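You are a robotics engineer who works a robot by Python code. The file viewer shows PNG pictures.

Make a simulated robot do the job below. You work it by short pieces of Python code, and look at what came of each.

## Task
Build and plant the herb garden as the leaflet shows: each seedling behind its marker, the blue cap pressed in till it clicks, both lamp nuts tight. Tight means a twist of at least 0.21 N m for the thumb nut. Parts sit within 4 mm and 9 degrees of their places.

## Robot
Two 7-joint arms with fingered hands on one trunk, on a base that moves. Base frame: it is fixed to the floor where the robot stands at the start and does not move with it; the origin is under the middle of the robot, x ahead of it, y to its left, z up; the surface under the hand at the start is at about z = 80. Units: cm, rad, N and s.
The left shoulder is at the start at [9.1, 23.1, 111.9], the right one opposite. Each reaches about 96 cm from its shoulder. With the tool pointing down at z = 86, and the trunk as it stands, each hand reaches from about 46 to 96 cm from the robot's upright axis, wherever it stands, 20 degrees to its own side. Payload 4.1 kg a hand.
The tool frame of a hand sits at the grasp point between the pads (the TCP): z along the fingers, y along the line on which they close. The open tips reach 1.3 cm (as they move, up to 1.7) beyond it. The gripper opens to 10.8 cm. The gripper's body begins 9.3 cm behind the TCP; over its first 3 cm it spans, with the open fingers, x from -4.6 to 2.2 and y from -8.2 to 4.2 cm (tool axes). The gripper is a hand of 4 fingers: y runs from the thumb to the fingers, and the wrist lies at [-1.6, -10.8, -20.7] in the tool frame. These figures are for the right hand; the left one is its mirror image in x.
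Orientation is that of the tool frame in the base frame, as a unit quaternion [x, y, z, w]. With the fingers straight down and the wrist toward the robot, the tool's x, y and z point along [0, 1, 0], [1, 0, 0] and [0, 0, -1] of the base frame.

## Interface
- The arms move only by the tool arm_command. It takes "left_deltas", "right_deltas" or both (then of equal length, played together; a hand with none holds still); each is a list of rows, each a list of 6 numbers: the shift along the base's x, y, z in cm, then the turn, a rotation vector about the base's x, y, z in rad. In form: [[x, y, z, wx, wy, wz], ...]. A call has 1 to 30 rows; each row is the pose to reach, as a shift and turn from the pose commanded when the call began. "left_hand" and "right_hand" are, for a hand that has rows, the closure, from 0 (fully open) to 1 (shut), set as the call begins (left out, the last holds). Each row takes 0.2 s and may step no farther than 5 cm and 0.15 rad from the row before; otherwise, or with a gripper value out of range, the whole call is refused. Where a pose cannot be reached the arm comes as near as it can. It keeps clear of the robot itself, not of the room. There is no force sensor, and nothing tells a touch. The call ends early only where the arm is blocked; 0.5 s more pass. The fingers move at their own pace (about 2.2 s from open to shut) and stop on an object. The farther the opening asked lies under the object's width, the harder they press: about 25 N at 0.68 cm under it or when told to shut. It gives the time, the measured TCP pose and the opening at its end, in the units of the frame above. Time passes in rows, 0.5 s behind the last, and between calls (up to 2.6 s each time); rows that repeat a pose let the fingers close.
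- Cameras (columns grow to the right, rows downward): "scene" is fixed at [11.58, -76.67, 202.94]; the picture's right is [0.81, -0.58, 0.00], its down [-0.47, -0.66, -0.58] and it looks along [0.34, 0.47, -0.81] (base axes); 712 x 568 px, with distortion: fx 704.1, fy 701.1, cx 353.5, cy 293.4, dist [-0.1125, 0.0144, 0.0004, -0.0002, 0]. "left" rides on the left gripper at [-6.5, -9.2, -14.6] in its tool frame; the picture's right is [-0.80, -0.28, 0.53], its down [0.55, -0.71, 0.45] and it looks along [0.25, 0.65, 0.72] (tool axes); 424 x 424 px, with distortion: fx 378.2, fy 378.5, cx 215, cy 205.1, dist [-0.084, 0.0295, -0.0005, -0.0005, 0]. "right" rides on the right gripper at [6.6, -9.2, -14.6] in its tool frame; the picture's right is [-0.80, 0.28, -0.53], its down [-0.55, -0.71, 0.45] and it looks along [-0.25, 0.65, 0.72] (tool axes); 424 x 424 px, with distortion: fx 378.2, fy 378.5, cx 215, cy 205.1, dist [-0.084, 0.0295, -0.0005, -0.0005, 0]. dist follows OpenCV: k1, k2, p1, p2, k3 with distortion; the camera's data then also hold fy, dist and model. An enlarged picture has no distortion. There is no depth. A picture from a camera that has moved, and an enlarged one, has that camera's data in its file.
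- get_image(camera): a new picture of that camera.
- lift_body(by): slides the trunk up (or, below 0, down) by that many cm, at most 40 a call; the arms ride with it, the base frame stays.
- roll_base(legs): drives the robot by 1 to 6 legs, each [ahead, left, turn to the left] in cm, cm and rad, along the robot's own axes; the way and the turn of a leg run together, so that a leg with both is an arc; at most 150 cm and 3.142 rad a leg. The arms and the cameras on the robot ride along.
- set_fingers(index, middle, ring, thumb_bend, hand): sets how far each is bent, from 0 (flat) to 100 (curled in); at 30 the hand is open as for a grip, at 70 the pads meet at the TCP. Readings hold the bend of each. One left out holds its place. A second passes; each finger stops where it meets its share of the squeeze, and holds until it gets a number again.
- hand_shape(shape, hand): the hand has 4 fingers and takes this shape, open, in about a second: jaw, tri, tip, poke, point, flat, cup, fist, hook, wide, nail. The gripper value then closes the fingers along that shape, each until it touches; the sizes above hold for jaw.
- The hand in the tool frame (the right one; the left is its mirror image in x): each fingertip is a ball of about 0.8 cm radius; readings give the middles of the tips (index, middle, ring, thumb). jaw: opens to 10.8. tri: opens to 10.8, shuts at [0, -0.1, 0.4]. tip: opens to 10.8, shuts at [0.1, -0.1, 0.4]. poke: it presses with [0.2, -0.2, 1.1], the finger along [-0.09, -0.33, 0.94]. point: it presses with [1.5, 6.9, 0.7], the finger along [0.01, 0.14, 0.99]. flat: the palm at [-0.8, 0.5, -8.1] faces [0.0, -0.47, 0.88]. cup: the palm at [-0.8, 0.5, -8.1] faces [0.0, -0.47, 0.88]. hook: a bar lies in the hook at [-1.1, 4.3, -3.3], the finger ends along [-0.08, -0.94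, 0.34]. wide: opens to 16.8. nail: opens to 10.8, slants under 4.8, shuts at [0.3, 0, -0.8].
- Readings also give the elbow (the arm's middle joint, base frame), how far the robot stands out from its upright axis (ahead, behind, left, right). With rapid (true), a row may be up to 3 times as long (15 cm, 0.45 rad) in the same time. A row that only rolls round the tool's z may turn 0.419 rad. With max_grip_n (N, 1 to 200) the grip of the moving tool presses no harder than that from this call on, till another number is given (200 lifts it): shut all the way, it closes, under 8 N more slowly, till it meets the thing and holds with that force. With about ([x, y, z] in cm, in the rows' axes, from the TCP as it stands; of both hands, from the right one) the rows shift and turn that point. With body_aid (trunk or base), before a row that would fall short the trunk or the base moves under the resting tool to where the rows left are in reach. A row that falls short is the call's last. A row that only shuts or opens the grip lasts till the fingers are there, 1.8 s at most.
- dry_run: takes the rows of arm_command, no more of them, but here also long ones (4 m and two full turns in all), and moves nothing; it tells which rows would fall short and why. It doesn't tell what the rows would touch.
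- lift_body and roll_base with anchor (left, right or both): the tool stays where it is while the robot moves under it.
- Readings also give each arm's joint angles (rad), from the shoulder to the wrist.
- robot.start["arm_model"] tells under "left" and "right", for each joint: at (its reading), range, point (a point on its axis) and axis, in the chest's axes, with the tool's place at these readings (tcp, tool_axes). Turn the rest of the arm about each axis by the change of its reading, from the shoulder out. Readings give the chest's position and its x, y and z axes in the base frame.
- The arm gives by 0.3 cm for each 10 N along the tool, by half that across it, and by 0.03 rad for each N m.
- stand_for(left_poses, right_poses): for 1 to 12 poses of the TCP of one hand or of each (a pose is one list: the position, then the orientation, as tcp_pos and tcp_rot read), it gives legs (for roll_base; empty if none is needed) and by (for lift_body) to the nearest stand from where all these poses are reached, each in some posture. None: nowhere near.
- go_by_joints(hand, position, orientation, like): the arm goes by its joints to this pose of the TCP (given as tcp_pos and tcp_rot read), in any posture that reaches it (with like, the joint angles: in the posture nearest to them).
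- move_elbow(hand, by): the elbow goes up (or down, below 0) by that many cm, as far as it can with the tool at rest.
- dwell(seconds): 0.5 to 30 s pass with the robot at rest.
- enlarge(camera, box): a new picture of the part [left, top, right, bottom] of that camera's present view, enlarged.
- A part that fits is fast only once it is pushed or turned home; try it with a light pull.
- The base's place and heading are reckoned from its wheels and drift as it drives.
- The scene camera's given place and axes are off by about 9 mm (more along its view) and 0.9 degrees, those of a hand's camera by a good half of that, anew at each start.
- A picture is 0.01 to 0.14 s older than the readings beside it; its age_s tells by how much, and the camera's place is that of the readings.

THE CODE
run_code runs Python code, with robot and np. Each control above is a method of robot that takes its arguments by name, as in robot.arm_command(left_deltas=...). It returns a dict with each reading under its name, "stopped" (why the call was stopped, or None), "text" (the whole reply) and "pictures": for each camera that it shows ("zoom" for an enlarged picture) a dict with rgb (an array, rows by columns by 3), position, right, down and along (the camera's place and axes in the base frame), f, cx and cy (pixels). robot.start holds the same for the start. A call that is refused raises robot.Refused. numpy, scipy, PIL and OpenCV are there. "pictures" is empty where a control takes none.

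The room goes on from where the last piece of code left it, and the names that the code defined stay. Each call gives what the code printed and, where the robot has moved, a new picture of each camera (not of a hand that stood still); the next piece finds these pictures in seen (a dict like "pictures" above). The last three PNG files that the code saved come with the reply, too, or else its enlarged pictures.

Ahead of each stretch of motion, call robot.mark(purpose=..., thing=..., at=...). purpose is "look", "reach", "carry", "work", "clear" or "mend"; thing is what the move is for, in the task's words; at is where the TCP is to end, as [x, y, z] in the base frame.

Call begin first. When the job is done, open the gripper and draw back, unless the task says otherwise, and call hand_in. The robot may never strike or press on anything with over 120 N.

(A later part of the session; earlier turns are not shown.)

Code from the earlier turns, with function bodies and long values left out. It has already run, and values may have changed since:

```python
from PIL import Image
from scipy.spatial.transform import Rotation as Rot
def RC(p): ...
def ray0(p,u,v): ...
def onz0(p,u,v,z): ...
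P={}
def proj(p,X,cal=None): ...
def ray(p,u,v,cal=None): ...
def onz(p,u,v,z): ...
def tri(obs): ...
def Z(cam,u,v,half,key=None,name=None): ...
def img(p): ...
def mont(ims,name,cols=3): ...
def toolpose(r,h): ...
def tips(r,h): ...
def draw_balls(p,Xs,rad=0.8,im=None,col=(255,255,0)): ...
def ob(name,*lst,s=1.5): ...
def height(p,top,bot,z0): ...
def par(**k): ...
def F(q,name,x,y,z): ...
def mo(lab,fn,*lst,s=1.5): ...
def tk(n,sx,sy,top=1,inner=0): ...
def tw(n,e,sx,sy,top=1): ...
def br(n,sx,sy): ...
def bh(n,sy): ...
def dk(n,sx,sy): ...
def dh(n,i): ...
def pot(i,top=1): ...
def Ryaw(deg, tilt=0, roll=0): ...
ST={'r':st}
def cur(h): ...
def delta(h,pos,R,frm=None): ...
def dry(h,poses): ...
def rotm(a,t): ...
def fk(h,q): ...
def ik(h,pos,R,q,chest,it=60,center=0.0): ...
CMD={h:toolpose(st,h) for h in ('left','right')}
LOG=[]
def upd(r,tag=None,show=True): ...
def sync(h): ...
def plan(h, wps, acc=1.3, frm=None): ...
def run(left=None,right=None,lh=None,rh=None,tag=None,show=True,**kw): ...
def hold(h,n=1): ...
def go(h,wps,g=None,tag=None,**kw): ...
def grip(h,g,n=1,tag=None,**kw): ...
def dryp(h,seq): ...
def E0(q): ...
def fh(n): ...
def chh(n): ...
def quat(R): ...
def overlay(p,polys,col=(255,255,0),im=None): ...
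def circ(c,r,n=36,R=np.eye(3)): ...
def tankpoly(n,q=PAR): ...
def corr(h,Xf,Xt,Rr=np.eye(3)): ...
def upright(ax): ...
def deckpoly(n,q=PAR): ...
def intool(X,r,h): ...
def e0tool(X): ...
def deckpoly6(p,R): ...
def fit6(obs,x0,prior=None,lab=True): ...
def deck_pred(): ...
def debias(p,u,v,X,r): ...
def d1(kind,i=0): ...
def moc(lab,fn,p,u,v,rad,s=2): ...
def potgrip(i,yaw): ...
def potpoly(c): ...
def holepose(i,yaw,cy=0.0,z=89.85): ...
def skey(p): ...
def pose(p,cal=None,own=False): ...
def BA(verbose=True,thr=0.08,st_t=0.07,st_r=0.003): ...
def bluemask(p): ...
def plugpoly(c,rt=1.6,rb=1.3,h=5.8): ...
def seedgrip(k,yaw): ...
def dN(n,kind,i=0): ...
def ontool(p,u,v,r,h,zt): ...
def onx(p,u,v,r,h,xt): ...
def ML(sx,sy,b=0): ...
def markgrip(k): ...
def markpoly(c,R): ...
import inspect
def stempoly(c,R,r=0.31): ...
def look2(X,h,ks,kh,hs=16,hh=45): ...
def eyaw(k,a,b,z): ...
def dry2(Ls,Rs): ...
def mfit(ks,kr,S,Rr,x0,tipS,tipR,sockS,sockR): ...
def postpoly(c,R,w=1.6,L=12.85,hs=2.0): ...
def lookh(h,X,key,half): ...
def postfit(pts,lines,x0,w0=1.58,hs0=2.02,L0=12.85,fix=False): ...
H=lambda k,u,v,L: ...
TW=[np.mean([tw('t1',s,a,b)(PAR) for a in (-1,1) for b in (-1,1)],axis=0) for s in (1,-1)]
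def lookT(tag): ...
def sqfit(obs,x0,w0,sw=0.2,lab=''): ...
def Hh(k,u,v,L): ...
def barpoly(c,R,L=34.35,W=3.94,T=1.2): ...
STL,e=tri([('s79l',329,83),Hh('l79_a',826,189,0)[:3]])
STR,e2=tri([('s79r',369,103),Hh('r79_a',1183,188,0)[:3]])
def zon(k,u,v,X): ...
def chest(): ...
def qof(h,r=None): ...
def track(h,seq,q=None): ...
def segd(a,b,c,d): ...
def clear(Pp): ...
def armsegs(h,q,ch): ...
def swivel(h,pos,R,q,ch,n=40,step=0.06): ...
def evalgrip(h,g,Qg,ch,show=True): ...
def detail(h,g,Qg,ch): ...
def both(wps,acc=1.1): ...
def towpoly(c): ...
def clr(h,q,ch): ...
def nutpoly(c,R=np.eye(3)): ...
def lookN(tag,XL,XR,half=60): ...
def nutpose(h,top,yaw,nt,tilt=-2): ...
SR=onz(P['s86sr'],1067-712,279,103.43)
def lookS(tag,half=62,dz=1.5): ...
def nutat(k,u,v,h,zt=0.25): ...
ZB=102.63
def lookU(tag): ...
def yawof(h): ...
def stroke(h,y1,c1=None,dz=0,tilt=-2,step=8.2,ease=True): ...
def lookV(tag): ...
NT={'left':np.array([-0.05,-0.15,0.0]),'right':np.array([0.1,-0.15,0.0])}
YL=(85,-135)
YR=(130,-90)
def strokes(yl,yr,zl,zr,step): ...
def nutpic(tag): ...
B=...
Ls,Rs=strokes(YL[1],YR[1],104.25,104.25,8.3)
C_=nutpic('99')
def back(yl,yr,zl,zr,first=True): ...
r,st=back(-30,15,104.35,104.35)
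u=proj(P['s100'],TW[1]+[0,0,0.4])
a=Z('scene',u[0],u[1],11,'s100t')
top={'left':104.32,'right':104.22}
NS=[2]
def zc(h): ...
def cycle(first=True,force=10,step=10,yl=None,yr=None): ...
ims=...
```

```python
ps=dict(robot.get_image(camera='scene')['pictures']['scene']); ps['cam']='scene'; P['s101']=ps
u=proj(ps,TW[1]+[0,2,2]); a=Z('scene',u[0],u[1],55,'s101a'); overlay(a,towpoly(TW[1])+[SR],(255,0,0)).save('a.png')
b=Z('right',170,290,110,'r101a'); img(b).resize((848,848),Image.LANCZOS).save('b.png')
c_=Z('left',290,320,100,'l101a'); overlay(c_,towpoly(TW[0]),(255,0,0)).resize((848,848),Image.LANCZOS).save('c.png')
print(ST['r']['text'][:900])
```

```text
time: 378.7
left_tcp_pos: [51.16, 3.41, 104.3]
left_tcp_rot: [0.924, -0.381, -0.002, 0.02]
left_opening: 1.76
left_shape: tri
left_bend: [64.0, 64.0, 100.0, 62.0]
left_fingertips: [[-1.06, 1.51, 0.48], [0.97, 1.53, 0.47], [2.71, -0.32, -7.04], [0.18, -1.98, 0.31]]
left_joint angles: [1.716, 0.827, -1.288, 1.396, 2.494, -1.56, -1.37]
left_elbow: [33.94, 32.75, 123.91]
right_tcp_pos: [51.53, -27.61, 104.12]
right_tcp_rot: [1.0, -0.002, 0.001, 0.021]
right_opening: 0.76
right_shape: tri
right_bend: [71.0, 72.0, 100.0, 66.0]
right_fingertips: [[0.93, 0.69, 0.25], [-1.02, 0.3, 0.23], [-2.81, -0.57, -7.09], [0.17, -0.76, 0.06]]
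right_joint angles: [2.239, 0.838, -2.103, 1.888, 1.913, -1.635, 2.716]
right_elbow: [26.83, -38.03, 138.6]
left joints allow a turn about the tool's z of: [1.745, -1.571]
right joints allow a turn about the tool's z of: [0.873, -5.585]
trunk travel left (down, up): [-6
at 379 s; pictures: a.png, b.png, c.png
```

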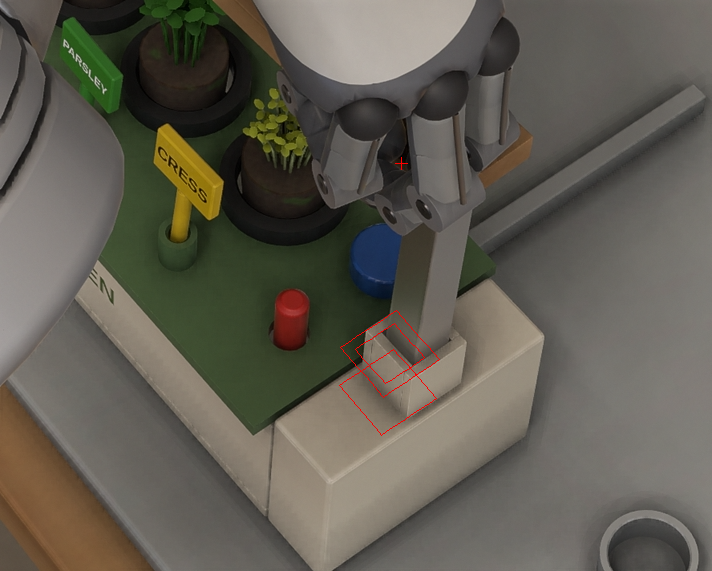

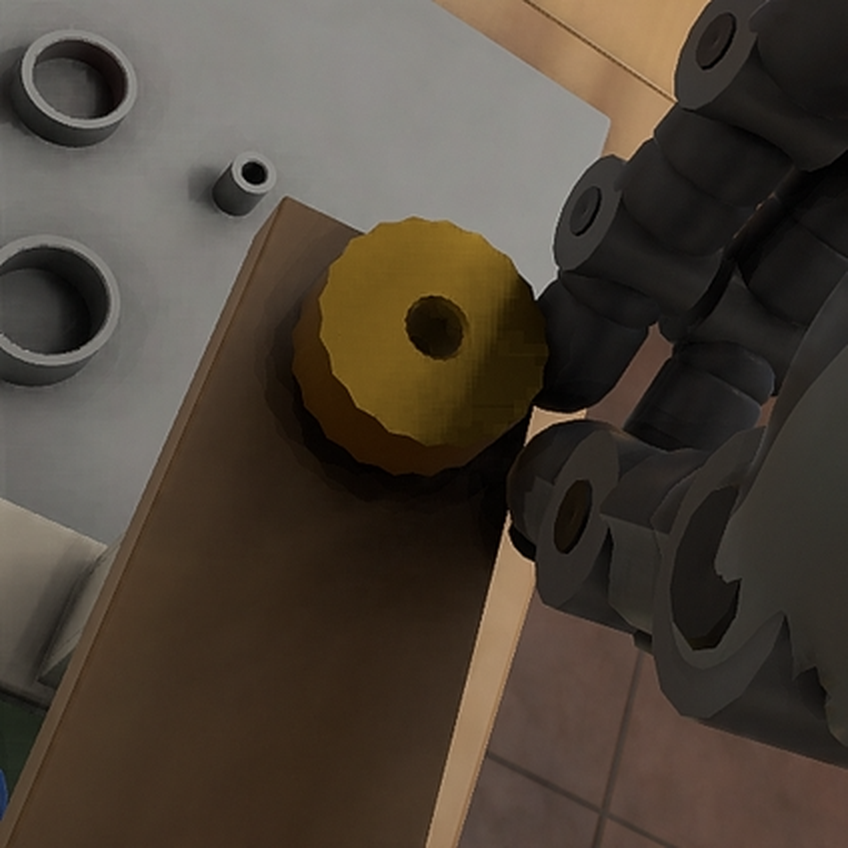

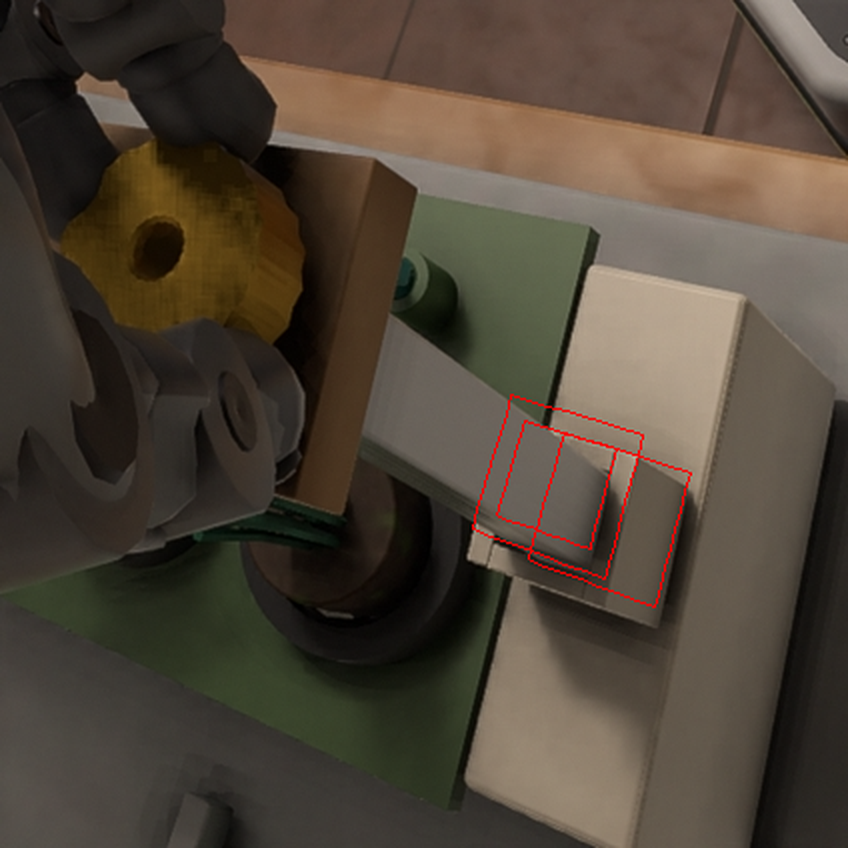

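```python
pol0=tankpoly('t1') if True else None
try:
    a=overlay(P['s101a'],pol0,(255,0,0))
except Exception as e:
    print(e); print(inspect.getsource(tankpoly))
u=proj(P['s101'],TW[1]+[0,-1,-5]); a=Z('scene',u[0],u[1],36,'s101b')
mont([overlay(a,pol0,(255,0,0)),overlay(P['s86_w'],pol0,(255,0,0))],'a.png',2)
overlay(P['l101a'],pol0,(255,0,0)).resize((848,848),Image.LANCZOS).save('b.png')
```

```text
at 379 s; pictures: a.png, b.png
```

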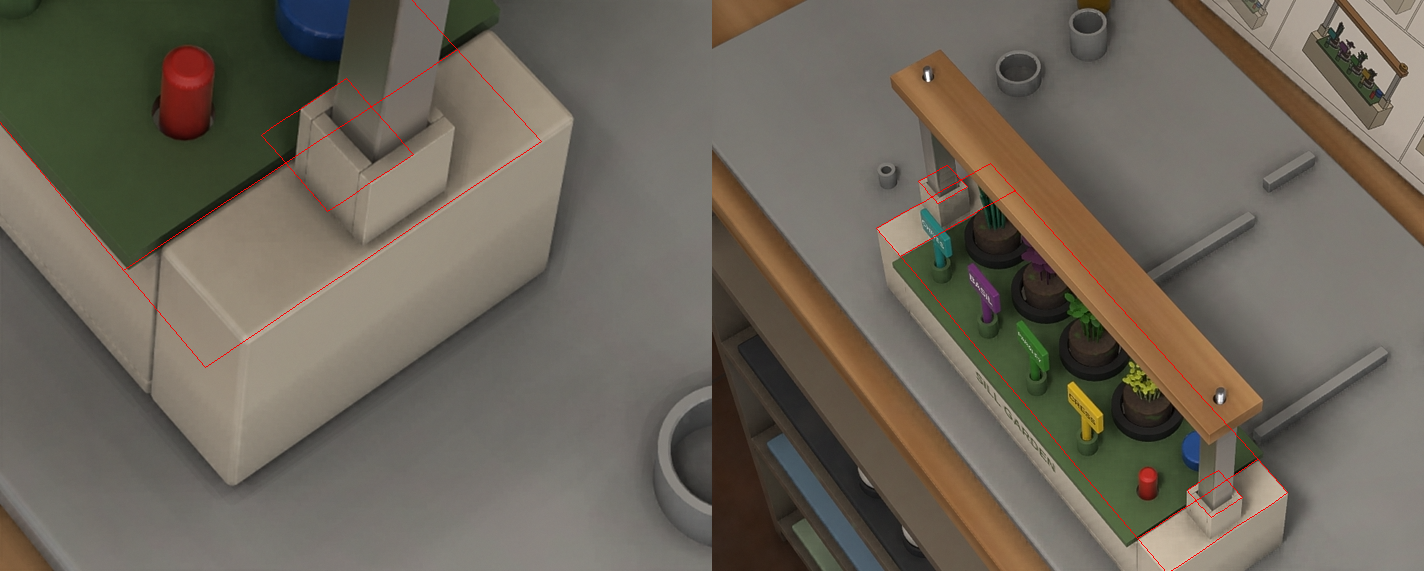

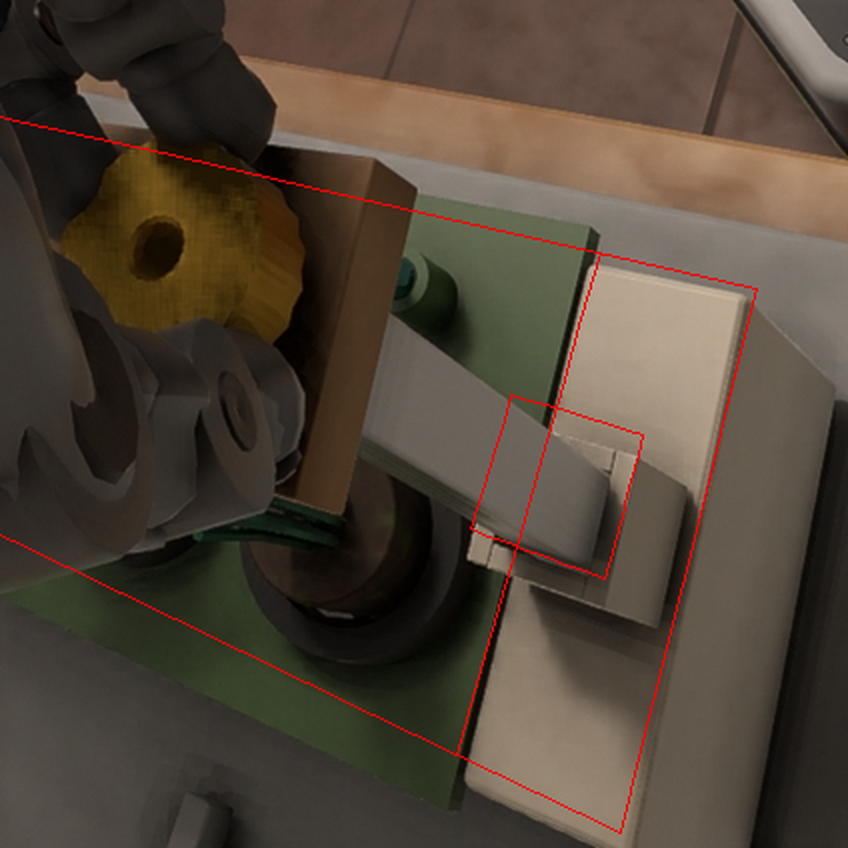

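```python
pr,Qr=CMD['right'][1],CMD['right'][0]
robot.mark(purpose='mend',thing='thumb nuts',at=list(pr+[-0.9,0,0.3]))
r=run(right=plan('right',[(pr+[-1.1,0,0.25],None,0.25,0)]),max_grip_n=10)
r=run(left=hold('left'),right=hold('right'),lh=0.55,rh=0.5,max_grip_n=10)
ps=dict(robot.get_image(camera='scene')['pictures']['scene']); ps['cam']='scene'; P['s102']=ps
u=proj(ps,TW[1]+[0,2,2]); a=Z('scene',u[0],u[1],55,'s102a'); overlay(a,pol0,(255,0,0)).save('a.png')
b=Z('right',170,290,110,'r102a'); img(b).resize((848,848),Image.LANCZOS).save('b.png')
c_=Z('left',290,320,100,'l102a'); overlay(c_,pol0,(255,0,0)).resize((848,848),Image.LANCZOS).save('c.png')
```

```text
t 380.2 stopped None
  left [ 51.     3.37 104.11] yaw -134.9 err [ 0.04   0.006 -0.012] [-0.001 -0.003  0.001] open 1.85 [64.0, 64.0, 100.0, 61.0]
  right [ 50.58 -27.86 104.25] yaw -90.3 err [-0.143 -0.029 -0.102] [-0.007 -0.002 -0.006] open 0.0 [71.0, 72.0, 100.0, 69.0]
t 382.5 stopped None
  left [ 50.93   3.44 104.07] yaw -134.9 err [-0.03   0.076 -0.052] [-0.001 -0.003  0.001] open 4.94 [52.0, 52.0, 95.0, 50.0]
  right [ 50.59 -27.77 104.11] yaw -90.1 err [-0.133  0.061 -0.242] [-0.007  0.002 -0.002] open 5.2 [50.0, 50.0, 95.0, 51.0]
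at 383 s; pictures: scene, right, left, a.png, b.png, c.png
```

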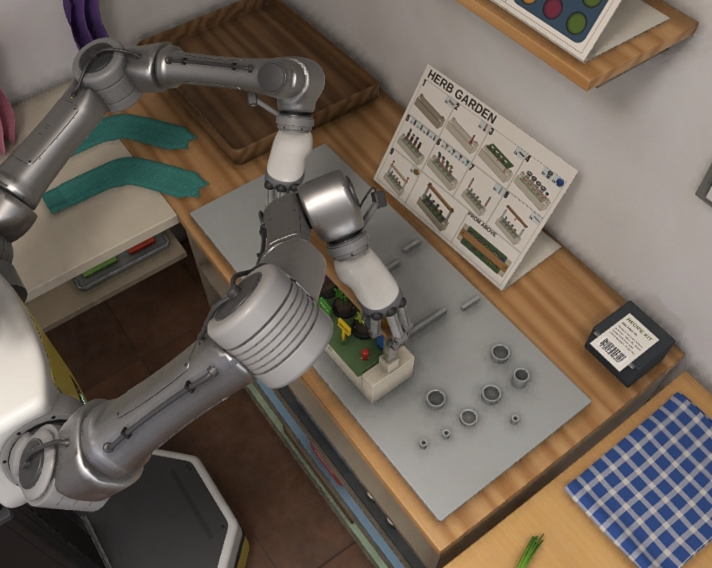

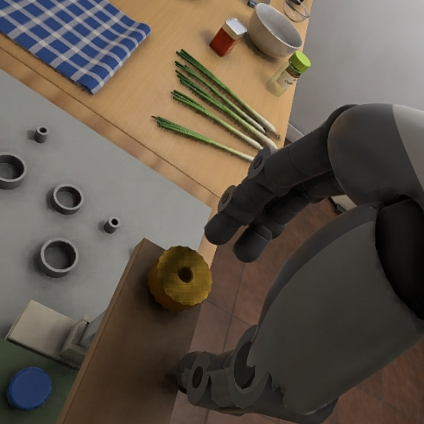

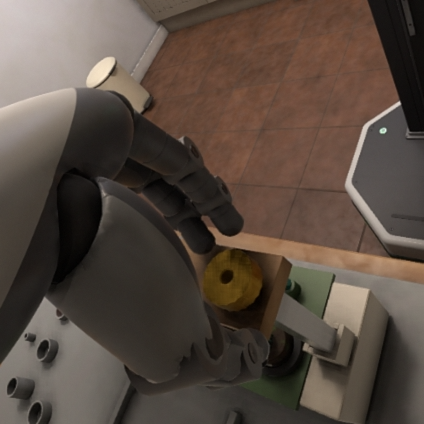

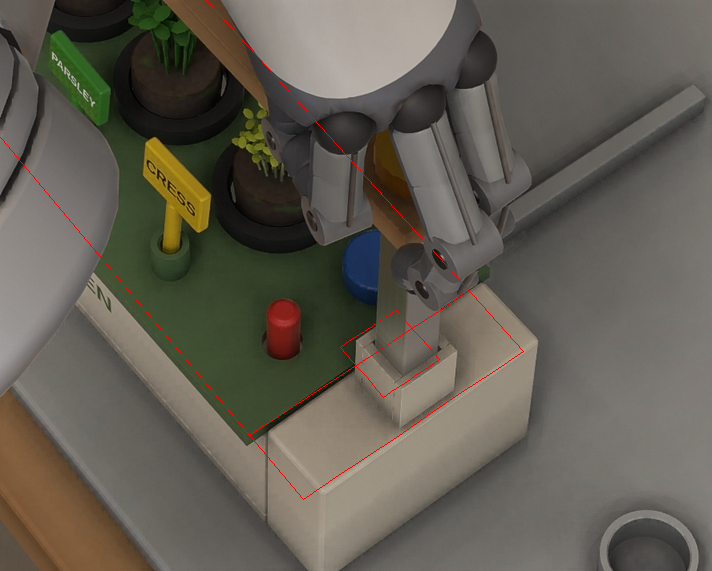

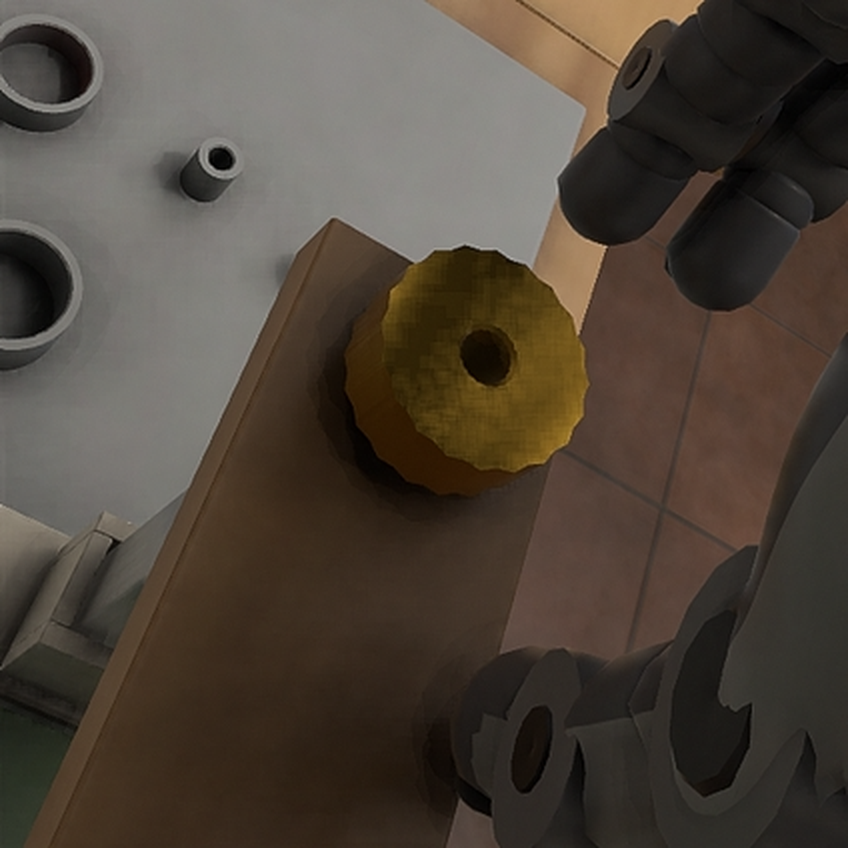

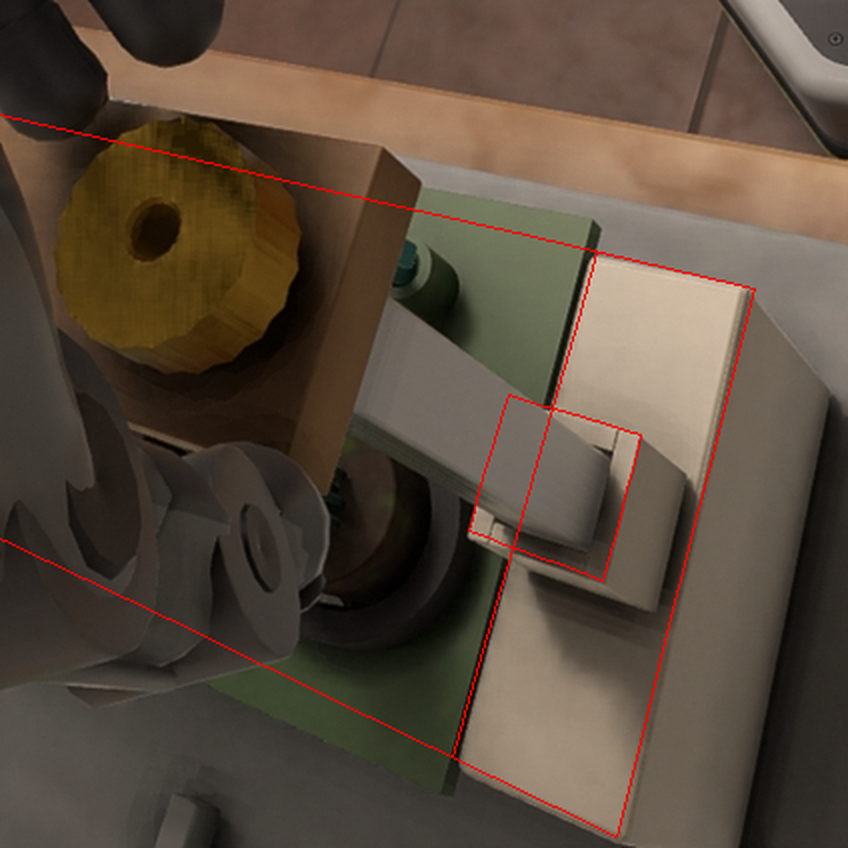

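```python
def nutheight(k,corner,edgept,nutuv,sx,sy):
    c=onz(P[k],*corner,ZB); e=onz(P[k],*edgept,ZB); ay=(c-e)/np.linalg.norm(c-e)*sy; ax=np.array([ay[1],-ay[0],0])
    hole=c-sx*1.98*ax-sy*1.6*ay; C,d=ray(P[k],*nutuv); t=((hole-C)[:2]@d[:2])/(d[:2]@d[:2]); X=C+t*d
    print(k,'hole',hole.round(2),'bar yaw',np.degrees(np.arctan2(-ay[0],ay[1])).round(1),'nut top above bar',(X[2]-ZB).round(2),'side miss',np.linalg.norm((X-hole)[:2]).round(2)); return hole
hR=nutheight('r102a',(333/2,217/2),(55/2,848/2),(488/2,356/2),1,-1)
print('width',np.linalg.norm(np.cross(onz(P['r102a'],250,325,ZB)-onz(P['r102a'],166.5,108.5,ZB),[-0.05,1,0])))
hL=nutheight('l102a',(384/2,147/2),(110/2,100/2),(155/2,231/2),-1,1)
nutheight('r94_a',((734-636)/1.5,116/1.5),((636-636)/1.5,352/1.5),((960-636)/1.5,288/1.5),1,-1)
nutheight('l94_a',(627/1.5,394/1.5),(413/1.5,0),(304/1.5,312/1.5),-1,1)
t1=onz(P['s102a'],324,487,88.5); t0=onz(P['s102a'],303,499,88.5); print(t1-t0)
```

```text
r102a hole [ 52.57 -27.83 102.63] bar yaw 3.4 nut top above bar 1.5 side miss 0.1
width 3.9757964833907113
l102a hole [ 51.09   3.37 102.63] bar yaw 3.1 nut top above bar 1.59 side miss 0.02
r94_a hole [ 52.29 -27.34 102.63] bar yaw -0.5 nut top above bar 1.91 side miss 0.01
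l94_a hole [ 51.08   3.92 102.63] bar yaw 2.5 nut top above bar 1.62 side miss 0.01
[ 0.868 -0.041  0.   ]
at 383 s; pictures: none, as the robot has not moved
```

```python
SL=np.array([51.07,3.42,103.43]); SR=np.array([52.62,-27.78,103.43])
pr,Qr=CMD['right'][1],CMD['right'][0]; pl,Ql=CMD['left'][1],CMD['left'][0]
p1,_=nutpose('right',np.r_[SR[:2],104.9],-90,NT['right'])
R1=plan('right',[(pr+[0,0,0.55],None,0.5,0.2),(p1,None,1.0,0)]); L1=[(pl+[0,0,min(0.75,0.3*(i+1))],Ql) for i in range(len(R1))]
sv_=dict(CMD); CMD['right']=(Qr,p1); CMD['left']=(Ql,L1[-1][0])
Ls,Rs=strokes(-20,-10,104.85,104.9,12); CMD.update(sv_)
robot.mark(purpose='mend',thing='thumb nuts',at=list(Rs[-1][0]))
r=run(left=L1+Ls,right=R1+Rs,max_grip_n=10)
lookV('103')
u=proj(P['s103'],(STL+STR)/2+[0,0,-9]); overlay(Z('scene',u[0],u[1],90,'s103w'),pol0,(255,0,0)).save('c.png')
```

```text
t 386.1 stopped None
  left [ 51.2    3.38 104.87] yaw -19.6 err [-0.028 -0.036  0.015] [0.005 0.001 0.007] open 4.94 [52.0, 52.0, 95.0, 50.0]
  right [ 52.73 -27.9  104.79] yaw -10.0 err [-0.02   0.005 -0.115] [-0.002 -0.009  0.   ] open 5.2 [50.0, 50.0, 95.0, 51.0]
at 386 s; pictures: scene, right, left, a.png, b.png, c.png
```

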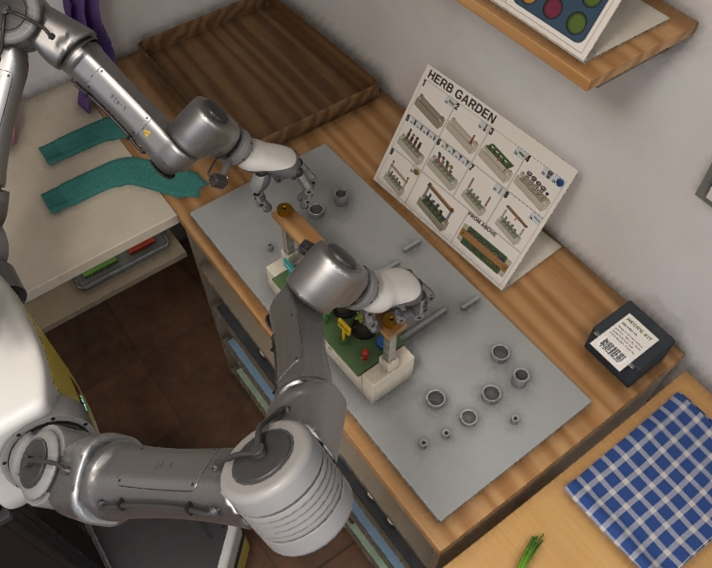

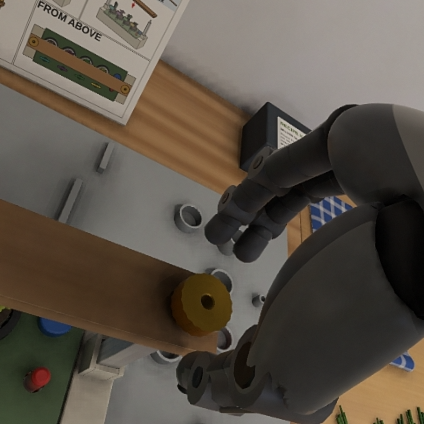

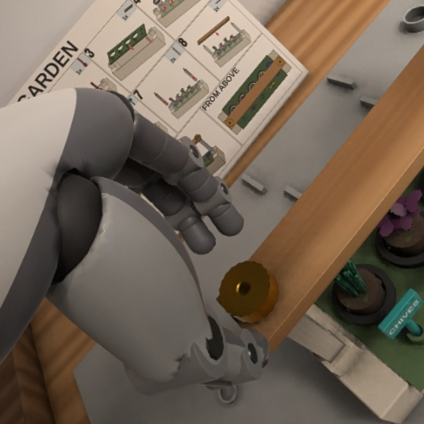

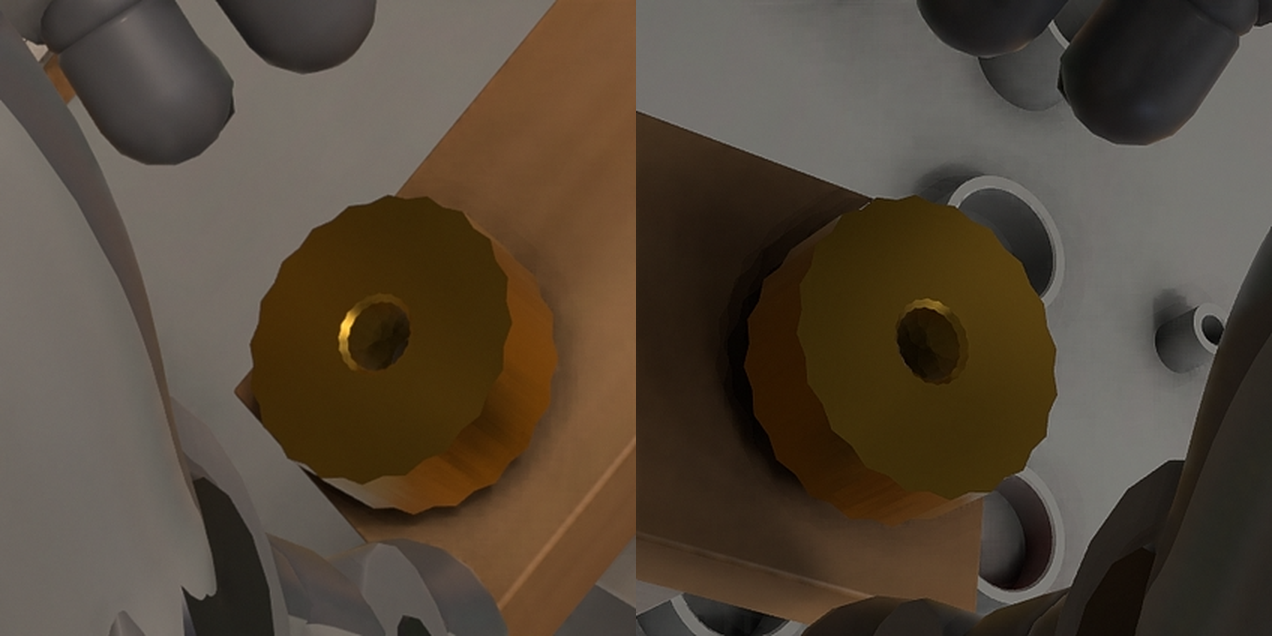

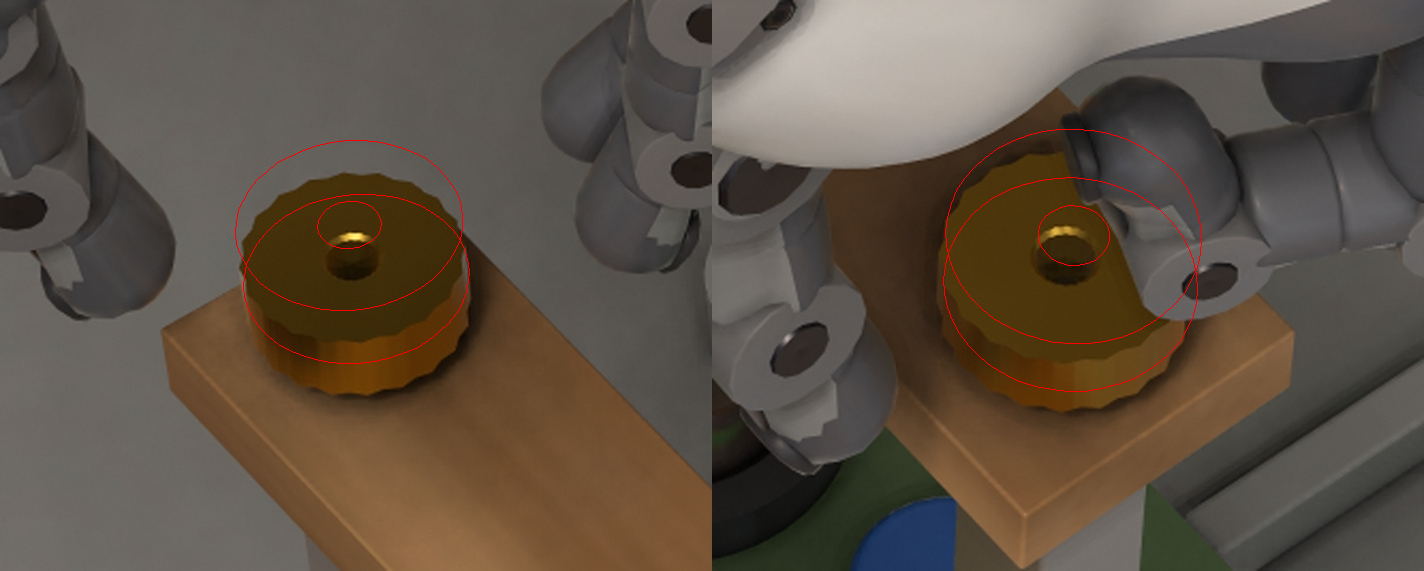

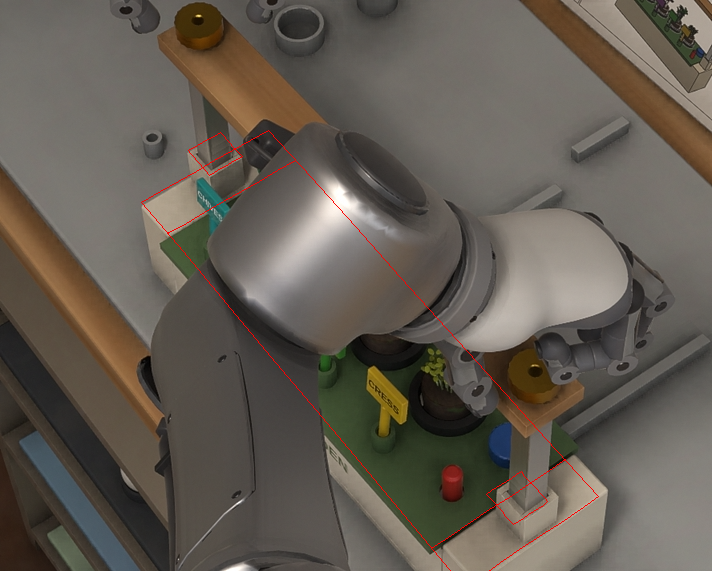

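```python
def nutz(k,corner,nutuv,sx,sy,yaw=2.9):
    Rz=Rot.from_euler('z',yaw,degrees=True).as_matrix(); c=onz(P[k],*corner,ZB); hole=c-Rz@[sx*1.98,sy*1.6,0]
    C,d=ray(P[k],*nutuv); t=((hole-C)[:2]@d[:2])/(d[:2]@d[:2]); X=C+t*d
    print(k,'hole',hole.round(2),'top above bar',(X[2]-ZB).round(2),'miss',(X-hole)[:2].round(2)); return hole
nutz('s86sl',(164,336),(358,291),-1,1,1.6); nutz('s86sr',(1007-712,511),(1067-712,279),-1,-1,1.6)
nutz('s100l',(163,329),(344,245),-1,1,1.6); nutz('s96r',(1018-712,502),(1076-712,240),-1,-1,1.6)
hl=nutz('s103l',(162,328),(353,257),-1,1); hr=nutz('s103r',(1024-712,513),(1066-712,255),-1,-1)
nutz('l103_a',(234/1.5,391/1.5),(374/1.5,333/1.5),1,1)
print(onz(P['s103l'],353,257,104.1),onz(P['s103r'],1066-712,255,104.1))
X=onz(P['s103l'],355,341,104.1); print('nut height',zon('s103l',358,396,X)); X=onz(P['s103r'],1062-712,362,104.1); print(zon('s103r',1061-712,411,X))
```

```text
s86sl hole [ 50.95   3.39 102.63] top above bar 0.95 miss [ 0.02 -0.01]
s86sr hole [ 51.81 -27.72 102.63] top above bar 0.95 miss [ 0.05 -0.04]
s100l hole [ 51.08   3.45 102.63] top above bar 1.7 miss [-0.07  0.03]
s96r hole [ 51.91 -27.65 102.63] top above bar 1.58 miss [ 0.02 -0.02]
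s103l hole [ 50.98   3.29 102.63] top above bar 1.38 miss [ 0.01 -0.01]
s103r hole [ 52.6  -27.83 102.63] top above bar 1.47 miss [-0.07  0.06]
l103_a hole [ 50.97   3.27 102.63] top above bar 1.48 miss [ 0.02 -0.1 ]
[ 50.958   3.206 104.1  ] [ 52.531 -27.772 104.1  ]
nut height (np.float64(-1.03), np.float64(4.5))
(np.float64(-1.03), np.float64(2.1))
at 386 s; pictures: none, as the robot has not moved
```

```python
import cv2
from scipy.ndimage import map_coordinates, gaussian_filter
def findnut(k,ztop,guess,rng=0.7):
    p=P[k]; g=np.log(p['rgb'].astype(float)+8); g=gaussian_filter(g,(1.2,1.2,0))
    th=np.linspace(0,2*np.pi,40,endpoint=False); U=np.c_[np.cos(th),np.sin(th),0*th]
    def score(c):
        s=0
        for rad,dr,w,dz in ((0.40,0.05,1.0,0),(1.385,0.07,1.0,0)):
            a=proj(p,c+U*(rad-dr)); b=proj(p,c+U*(rad+dr))
            d=np.sqrt(sum((map_coordinates(g[...,j],a.T[::-1],order=1,mode='nearest')-map_coordinates(g[...,j],b.T[::-1],order=1,mode='nearest'))**2 for j in range(3)))
            s+=w*np.mean(np.minimum(d,0.45))
        return s
    best=np.r_[guess[:2],ztop]
    for st,n in ((0.07,int(rng/0.07)),(0.015,4)):
        cand=[best+[i*st,j*st,0] for i in range(-n,n+1) for j in range(-n,n+1)]; sc=[score(c) for c in cand]; best=cand[int(np.argmax(sc))]
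    return best,max(sc)
ims=[]
for k,zt,gs in (('lk3a_n',104.2,SL),('lk4a_n',104.15,SL),('lk5a_n',104.1,SL),('lk5b_n',104.0,SL),('rk3a_n',104.25,STR),('rk4a_n',104.2,STR),('rk5a_n',104.15,STR),('rk4b_n',104.15,STR)):
    c,s=findnut(k,zt,gs); print(k,c.round(2),round(s,2)); ims.append(overlay(P[k],[circ(c,0.4,24),circ(c,1.385,48)],(255,0,0)).resize((350,350),Image.LANCZOS))
mont(ims,'a.png',4)
for rr in LOG[-14:]: print(rr['time'],[ (np.round(toolpose(rr,h)[1],2).tolist()) for h in ('left','right')],rr['right_opening'])
```

```text
lk3a_n [ 51.04   3.38 104.2 ] 0.74
lk4a_n [ 51.08   3.82 104.15] 0.74
lk5a_n [ 51.11   3.53 104.1 ] 0.72
lk5b_n [ 51.2   3.3 104. ] 0.77
rk3a_n [ 52.07 -27.61 104.25] 0.84
rk4a_n [ 51.75 -27.26 104.2 ] 0.79
rk5a_n [ 51.79 -27.58 104.15] 0.84
rk4b_n [ 51.72 -27.99 104.15] 0.86
339.7 [[50.92, 3.48, 104.34], [51.76, -27.76, 104.2]] 2.04
343.1 [[51.35, 3.55, 104.45], [51.96, -27.7, 104.29]] 4.41
345.7 [[51.08, 3.55, 104.39], [51.84, -27.61, 104.22]] 4.41
347.2 [[51.07, 3.59, 104.4], [51.83, -27.59, 104.23]] 2.13
352.5 [[50.98, 3.54, 104.22], [51.77, -27.77, 104.29]] 1.94
357.6 [[51.14, 3.78, 104.4], [51.81, -27.61, 104.08]] 4.16
360.3 [[51.14, 3.73, 104.36], [51.8, -27.5, 104.11]] 1.85
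366.1 [[51.19, 3.38, 104.25], [51.72, -27.83, 104.09]] 1.7
371.9 [[51.13, 3.56, 104.18], [51.88, -27.49, 103.9]] 4.04
373.6 [[51.14, 3.54, 104.16], [51.88, -27.5, 103.92]] 1.91
378.7 [[51.16, 3.41, 104.3], [51.53, -27.61, 104.12]] 0.76
380.2 [[51.0, 3.37, 104.11], [50.58, -27.86, 104.25]] 0.0
382.5 [[50.93, 3.44, 104.07], [50.59, -27.77, 104.11]] 5.2
386.1 [[51.2, 3.38, 104.87], [52.73, -27.9, 104.79]] 5.2
at 386 s; pictures: a.png
```

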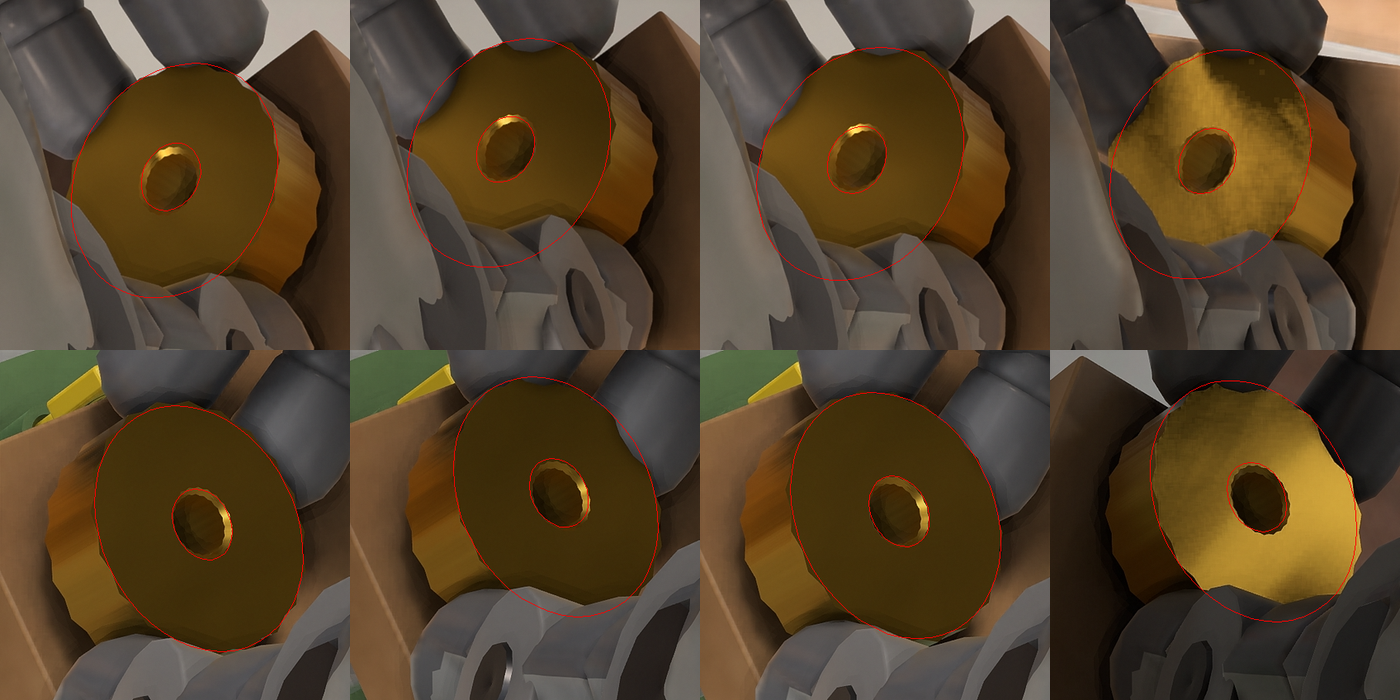

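```python
TL={'left':-2.0,'right':-0.7}; NT0={'left':np.array([-0.05,-0.12,0.0]),'right':np.array([0.08,-0.12,0.0])}
CEN={'left':np.array([51.05,3.40]),'right':np.array([52.6,-27.8])}; top={'left':103.98,'right':104.07}
UV={'left':(232,284),'right':(212,296)}; HS=('left','right')
def ease(n):
    w=np.ones(n)
    if n>2: w[0]=w[-1]=0.5
    return np.cumsum(w)/w.sum()
def turnseq(h,y1,c1,n,nt,bump=0,ramp=0.15):
    y0=yawof(h); R0_,p0=CMD[h]; c0=p0+R0_@nt; t0=np.degrees(np.arcsin(-R0_[2,1])); out=[]
    for s in ease(n):
        b=bump*min(1,s/ramp,(1-s)/ramp)
        out.append(nutpose(h,c0+s*(np.asarray(c1)-c0)+[0,0,b],y0+s*(y1-y0),nt,t0+s*(TL[h]-t0)))
    return out
def seenut(h,tag):
    k=h[0]+tag+'_n'; Z(h,*UV[h],42,k); Rc,C=pose(P[k]); cm=globals()['CM'+h[0]]; R=CMD[h][0]
    zt=(toolpose(ST['r'],h)[1][2]+(C-R@cm)[2])/2; dzp=(C-R@cm)[2]-zt
    X,s=findnut(k,top[h]+dzp,C-R@cm); nt=R.T@(X-C)+cm
    return nt,X,s,zt
def wind(ys,zs,first=True,hands=HS,force=9):
    n=int(np.ceil(max(abs(ys[h]-yawof(h)) for h in hands)/15))+1
    seq={h:(hold(h) if first else [])+turnseq(h,ys[h],np.r_[CEN[h],zs[h]],n,NT0[h],0.45) for h in hands}
    return run(**seq,**{h[0]+'h':0.58 for h in hands},max_grip_n=force,show=False)
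def take(zr,tag,hands=HS,force=9):
    seq={}
    for h in hands:
        nt,X,s,zt=seenut(h,tag+'o'); R,p=CMD[h]
        d=R@np.r_[(nt-NT0[h])[:2],0]; d[2]=zr[h]-zt; print('  ',h,'open: nt',nt.round(2),'score %.2f z %.2f'%(s,zt),'shift',d.round(2))
        if s<0.45 or np.abs(d).max()>0.6: return None
        d[np.abs(d)<0.06]=0; seq[h]=[(p+d*[0.8,0.8,1],R)]*4
    r=run(**seq,**{h[0]+'h':1.0 for h in hands},max_grip_n=force,show=False); out={}
    for h in hands:
        nt,X,s,zt=seenut(h,tag+'a'); out[h]=np.r_[nt[:2],0]; print('  ',h,'shut: nt',nt.round(2),'X',X.round(2),'z %.2f'%zt,'open',r[h+'_opening'])
        if s<0.45 or np.abs(nt[:2]).max()>0.55 or not 1.4<r[h+'_opening']<2.7: return None
    return out
def screw(nts,ys,tag,hands=HS,force=9,bump=0.17,step=8.3):
    n=int(np.ceil(max(abs(ys[h]-yawof(h)) for h in hands)/step))+1; seq={}
    for h in hands:
        adv=(yawof(h)-ys[h])/3600; top[h]-=adv; R,p=CMD[h]; c0=p+R@nts[h]
        seq[h]=turnseq(h,ys[h],np.r_[(c0[:2]+CEN[h])/2,c0[2]-adv],n,nts[h],bump,0.08)
    r=run(**seq,max_grip_n=force); ok=not(r['stopped'] or 'short' in r['text'])
    for h in hands:
        nt,X,s,zt=seenut(h,tag+'b'); print('  ',h,'end: nt',nt.round(2),'X',X.round(2),'z %.2f top %.2f'%(zt,top[h]))
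        ok=ok and s>0.45 and np.abs(nt[:2]).max()<0.6 and r[h+'_opening']>1.35
    return ok
def show(tags,hands=HS): mont([img(P[h[0]+t+s+'_n']).resize((350,350),Image.LANCZOS) for t in tags for h in hands for s in 'ab' if h[0]+t+s+'_n' in P],'a.png',4)
robot.mark(purpose='work',thing='thumb nuts',at=[52.6,-27.8,104.3])
wind({'left':85,'right':135},{'left':104.2,'right':104.42},first=False)
nts=take({'left':104.22,'right':104.3},'k6')
if nts: print(screw(nts,{'left':-135,'right':-85},'k6'))
show(['k6'])
```

```text
Traceback (most recent call last):
  File "code205", line 47, in <module>
    wind({'left':85,'right':135},{'left':104.2,'right':104.42},first=False)
    ~~~~^^^^^^^^^^^^^^^^^^^^^^^^^^^^^^^^^^^^^^^^^^^^^^^^^^^^^^^^^^^^^^^^^^^
  File "code205", line 22, in wind
    return run(**seq,**{h[0]+'h':0.58 for h in hands},max_grip_n=force,show=False)
  File "code17", line 55, in run
    r=robot.arm_command(**a)
Refused: row 2 steps farther than a row can; nothing moved
at 386 s; pictures: scene
```

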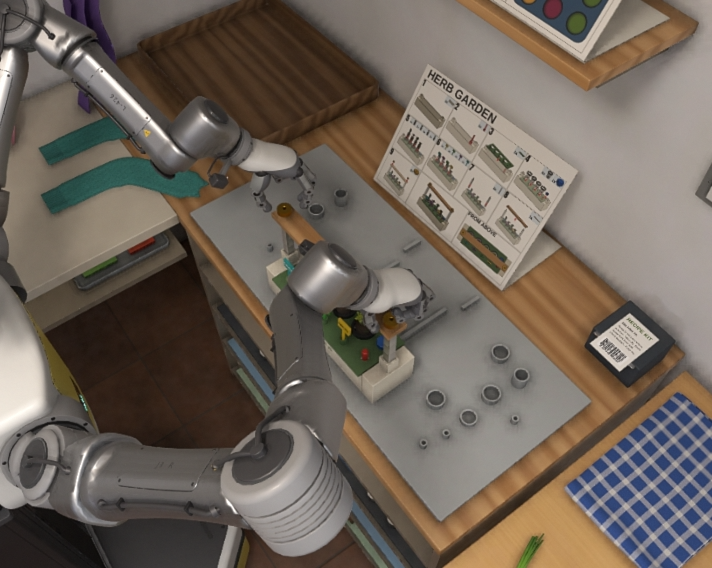

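```python
print(TL,NT0,CEN,top)
print({h:(np.round(CMD[h][1],2),yawof(h)) for h in CMD})
```

```text
{'left': -2.0, 'right': -0.7} {'left': array([-0.05, -0.12,  0.  ]), 'right': array([ 0.08, -0.12,  0.  ])} {'left': array([51.05,  3.4 ]), 'right': array([ 52.6, -27.8])} {'left': 103.98, 'right': 104.07}
{'left': (array([ 51.23,   3.42, 104.86]), np.float64(-19.999999999999996)), 'right': (array([ 52.75, -27.9 , 104.91]), np.float64(-10.0))}
at 386 s; pictures: none, as the robot has not moved
```

```python
print(UV,CMl,CMr,HS)
lookV('q0')
r=ST['r']; print(r['text'][:1500])
ps=robot.get_image(camera='scene')['pictures']['scene']
from PIL import Image
Image.fromarray(ps['rgb']).save('c.png')
```

```text
{'left': (232, 284), 'right': (212, 296)} [ -6.039  -8.839 -14.583] [  6.575  -8.336 -14.104] ('left', 'right')
time: 386.1
left_tcp_pos: [51.2, 3.38, 104.87]
left_tcp_rot: [0.817, 0.576, 0.011, 0.012]
left_opening: 4.94
left_shape: tri
left_bend: [52.0, 52.0, 95.0, 50.0]
left_fingertips: [[-0.91, 3.18, 0.41], [0.94, 3.22, 0.44], [2.75, -0.73, -5.99], [0.35, -3.32, 0.31]]
left_joint angles: [2.297, 1.023, -2.149, 2.208, 1.21, -0.674, 1.494]
left_elbow: [23.02, 34.84, 139.17]
right_tcp_pos: [52.73, -27.9, 104.79]
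right_tcp_rot: [0.766, 0.643, 0.014, 0.017]
right_opening: 5.2
right_shape: tri
right_bend: [50.0, 50.0, 95.0, 51.0]
right_fingertips: [[0.92, 3.42, 0.48], [-0.87, 3.5, 0.4], [-2.76, -0.67, -5.95], [-0.33, -3.45, 0.27]]
right_joint angles: [2.19, 1.283, -2.094, 2.253, 1.178, -1.04, 1.681]
right_elbow: [19.67, -52.75, 134.61]
left joints allow a turn about the tool's z of: [0.349, -2.618]
right joints allow a turn about the tool's z of: [2.269, -4.189]
trunk travel left (down, up): [-61.5, 32.5]
robot x, y, heading: [-9.4, -4.62, 0.0]
stands out: [69.0, 28.9, 47.5, 56.5]
chest position: [-9.05, -4.69, 110.86]
chest axes: [[1.0, 0.0011, -0.0039], [-0.0011, 1.0, 0.0004], [0.0039, -0.0004, 1.0]]
at 386 s; pictures: a.png, b.png, c.png
```

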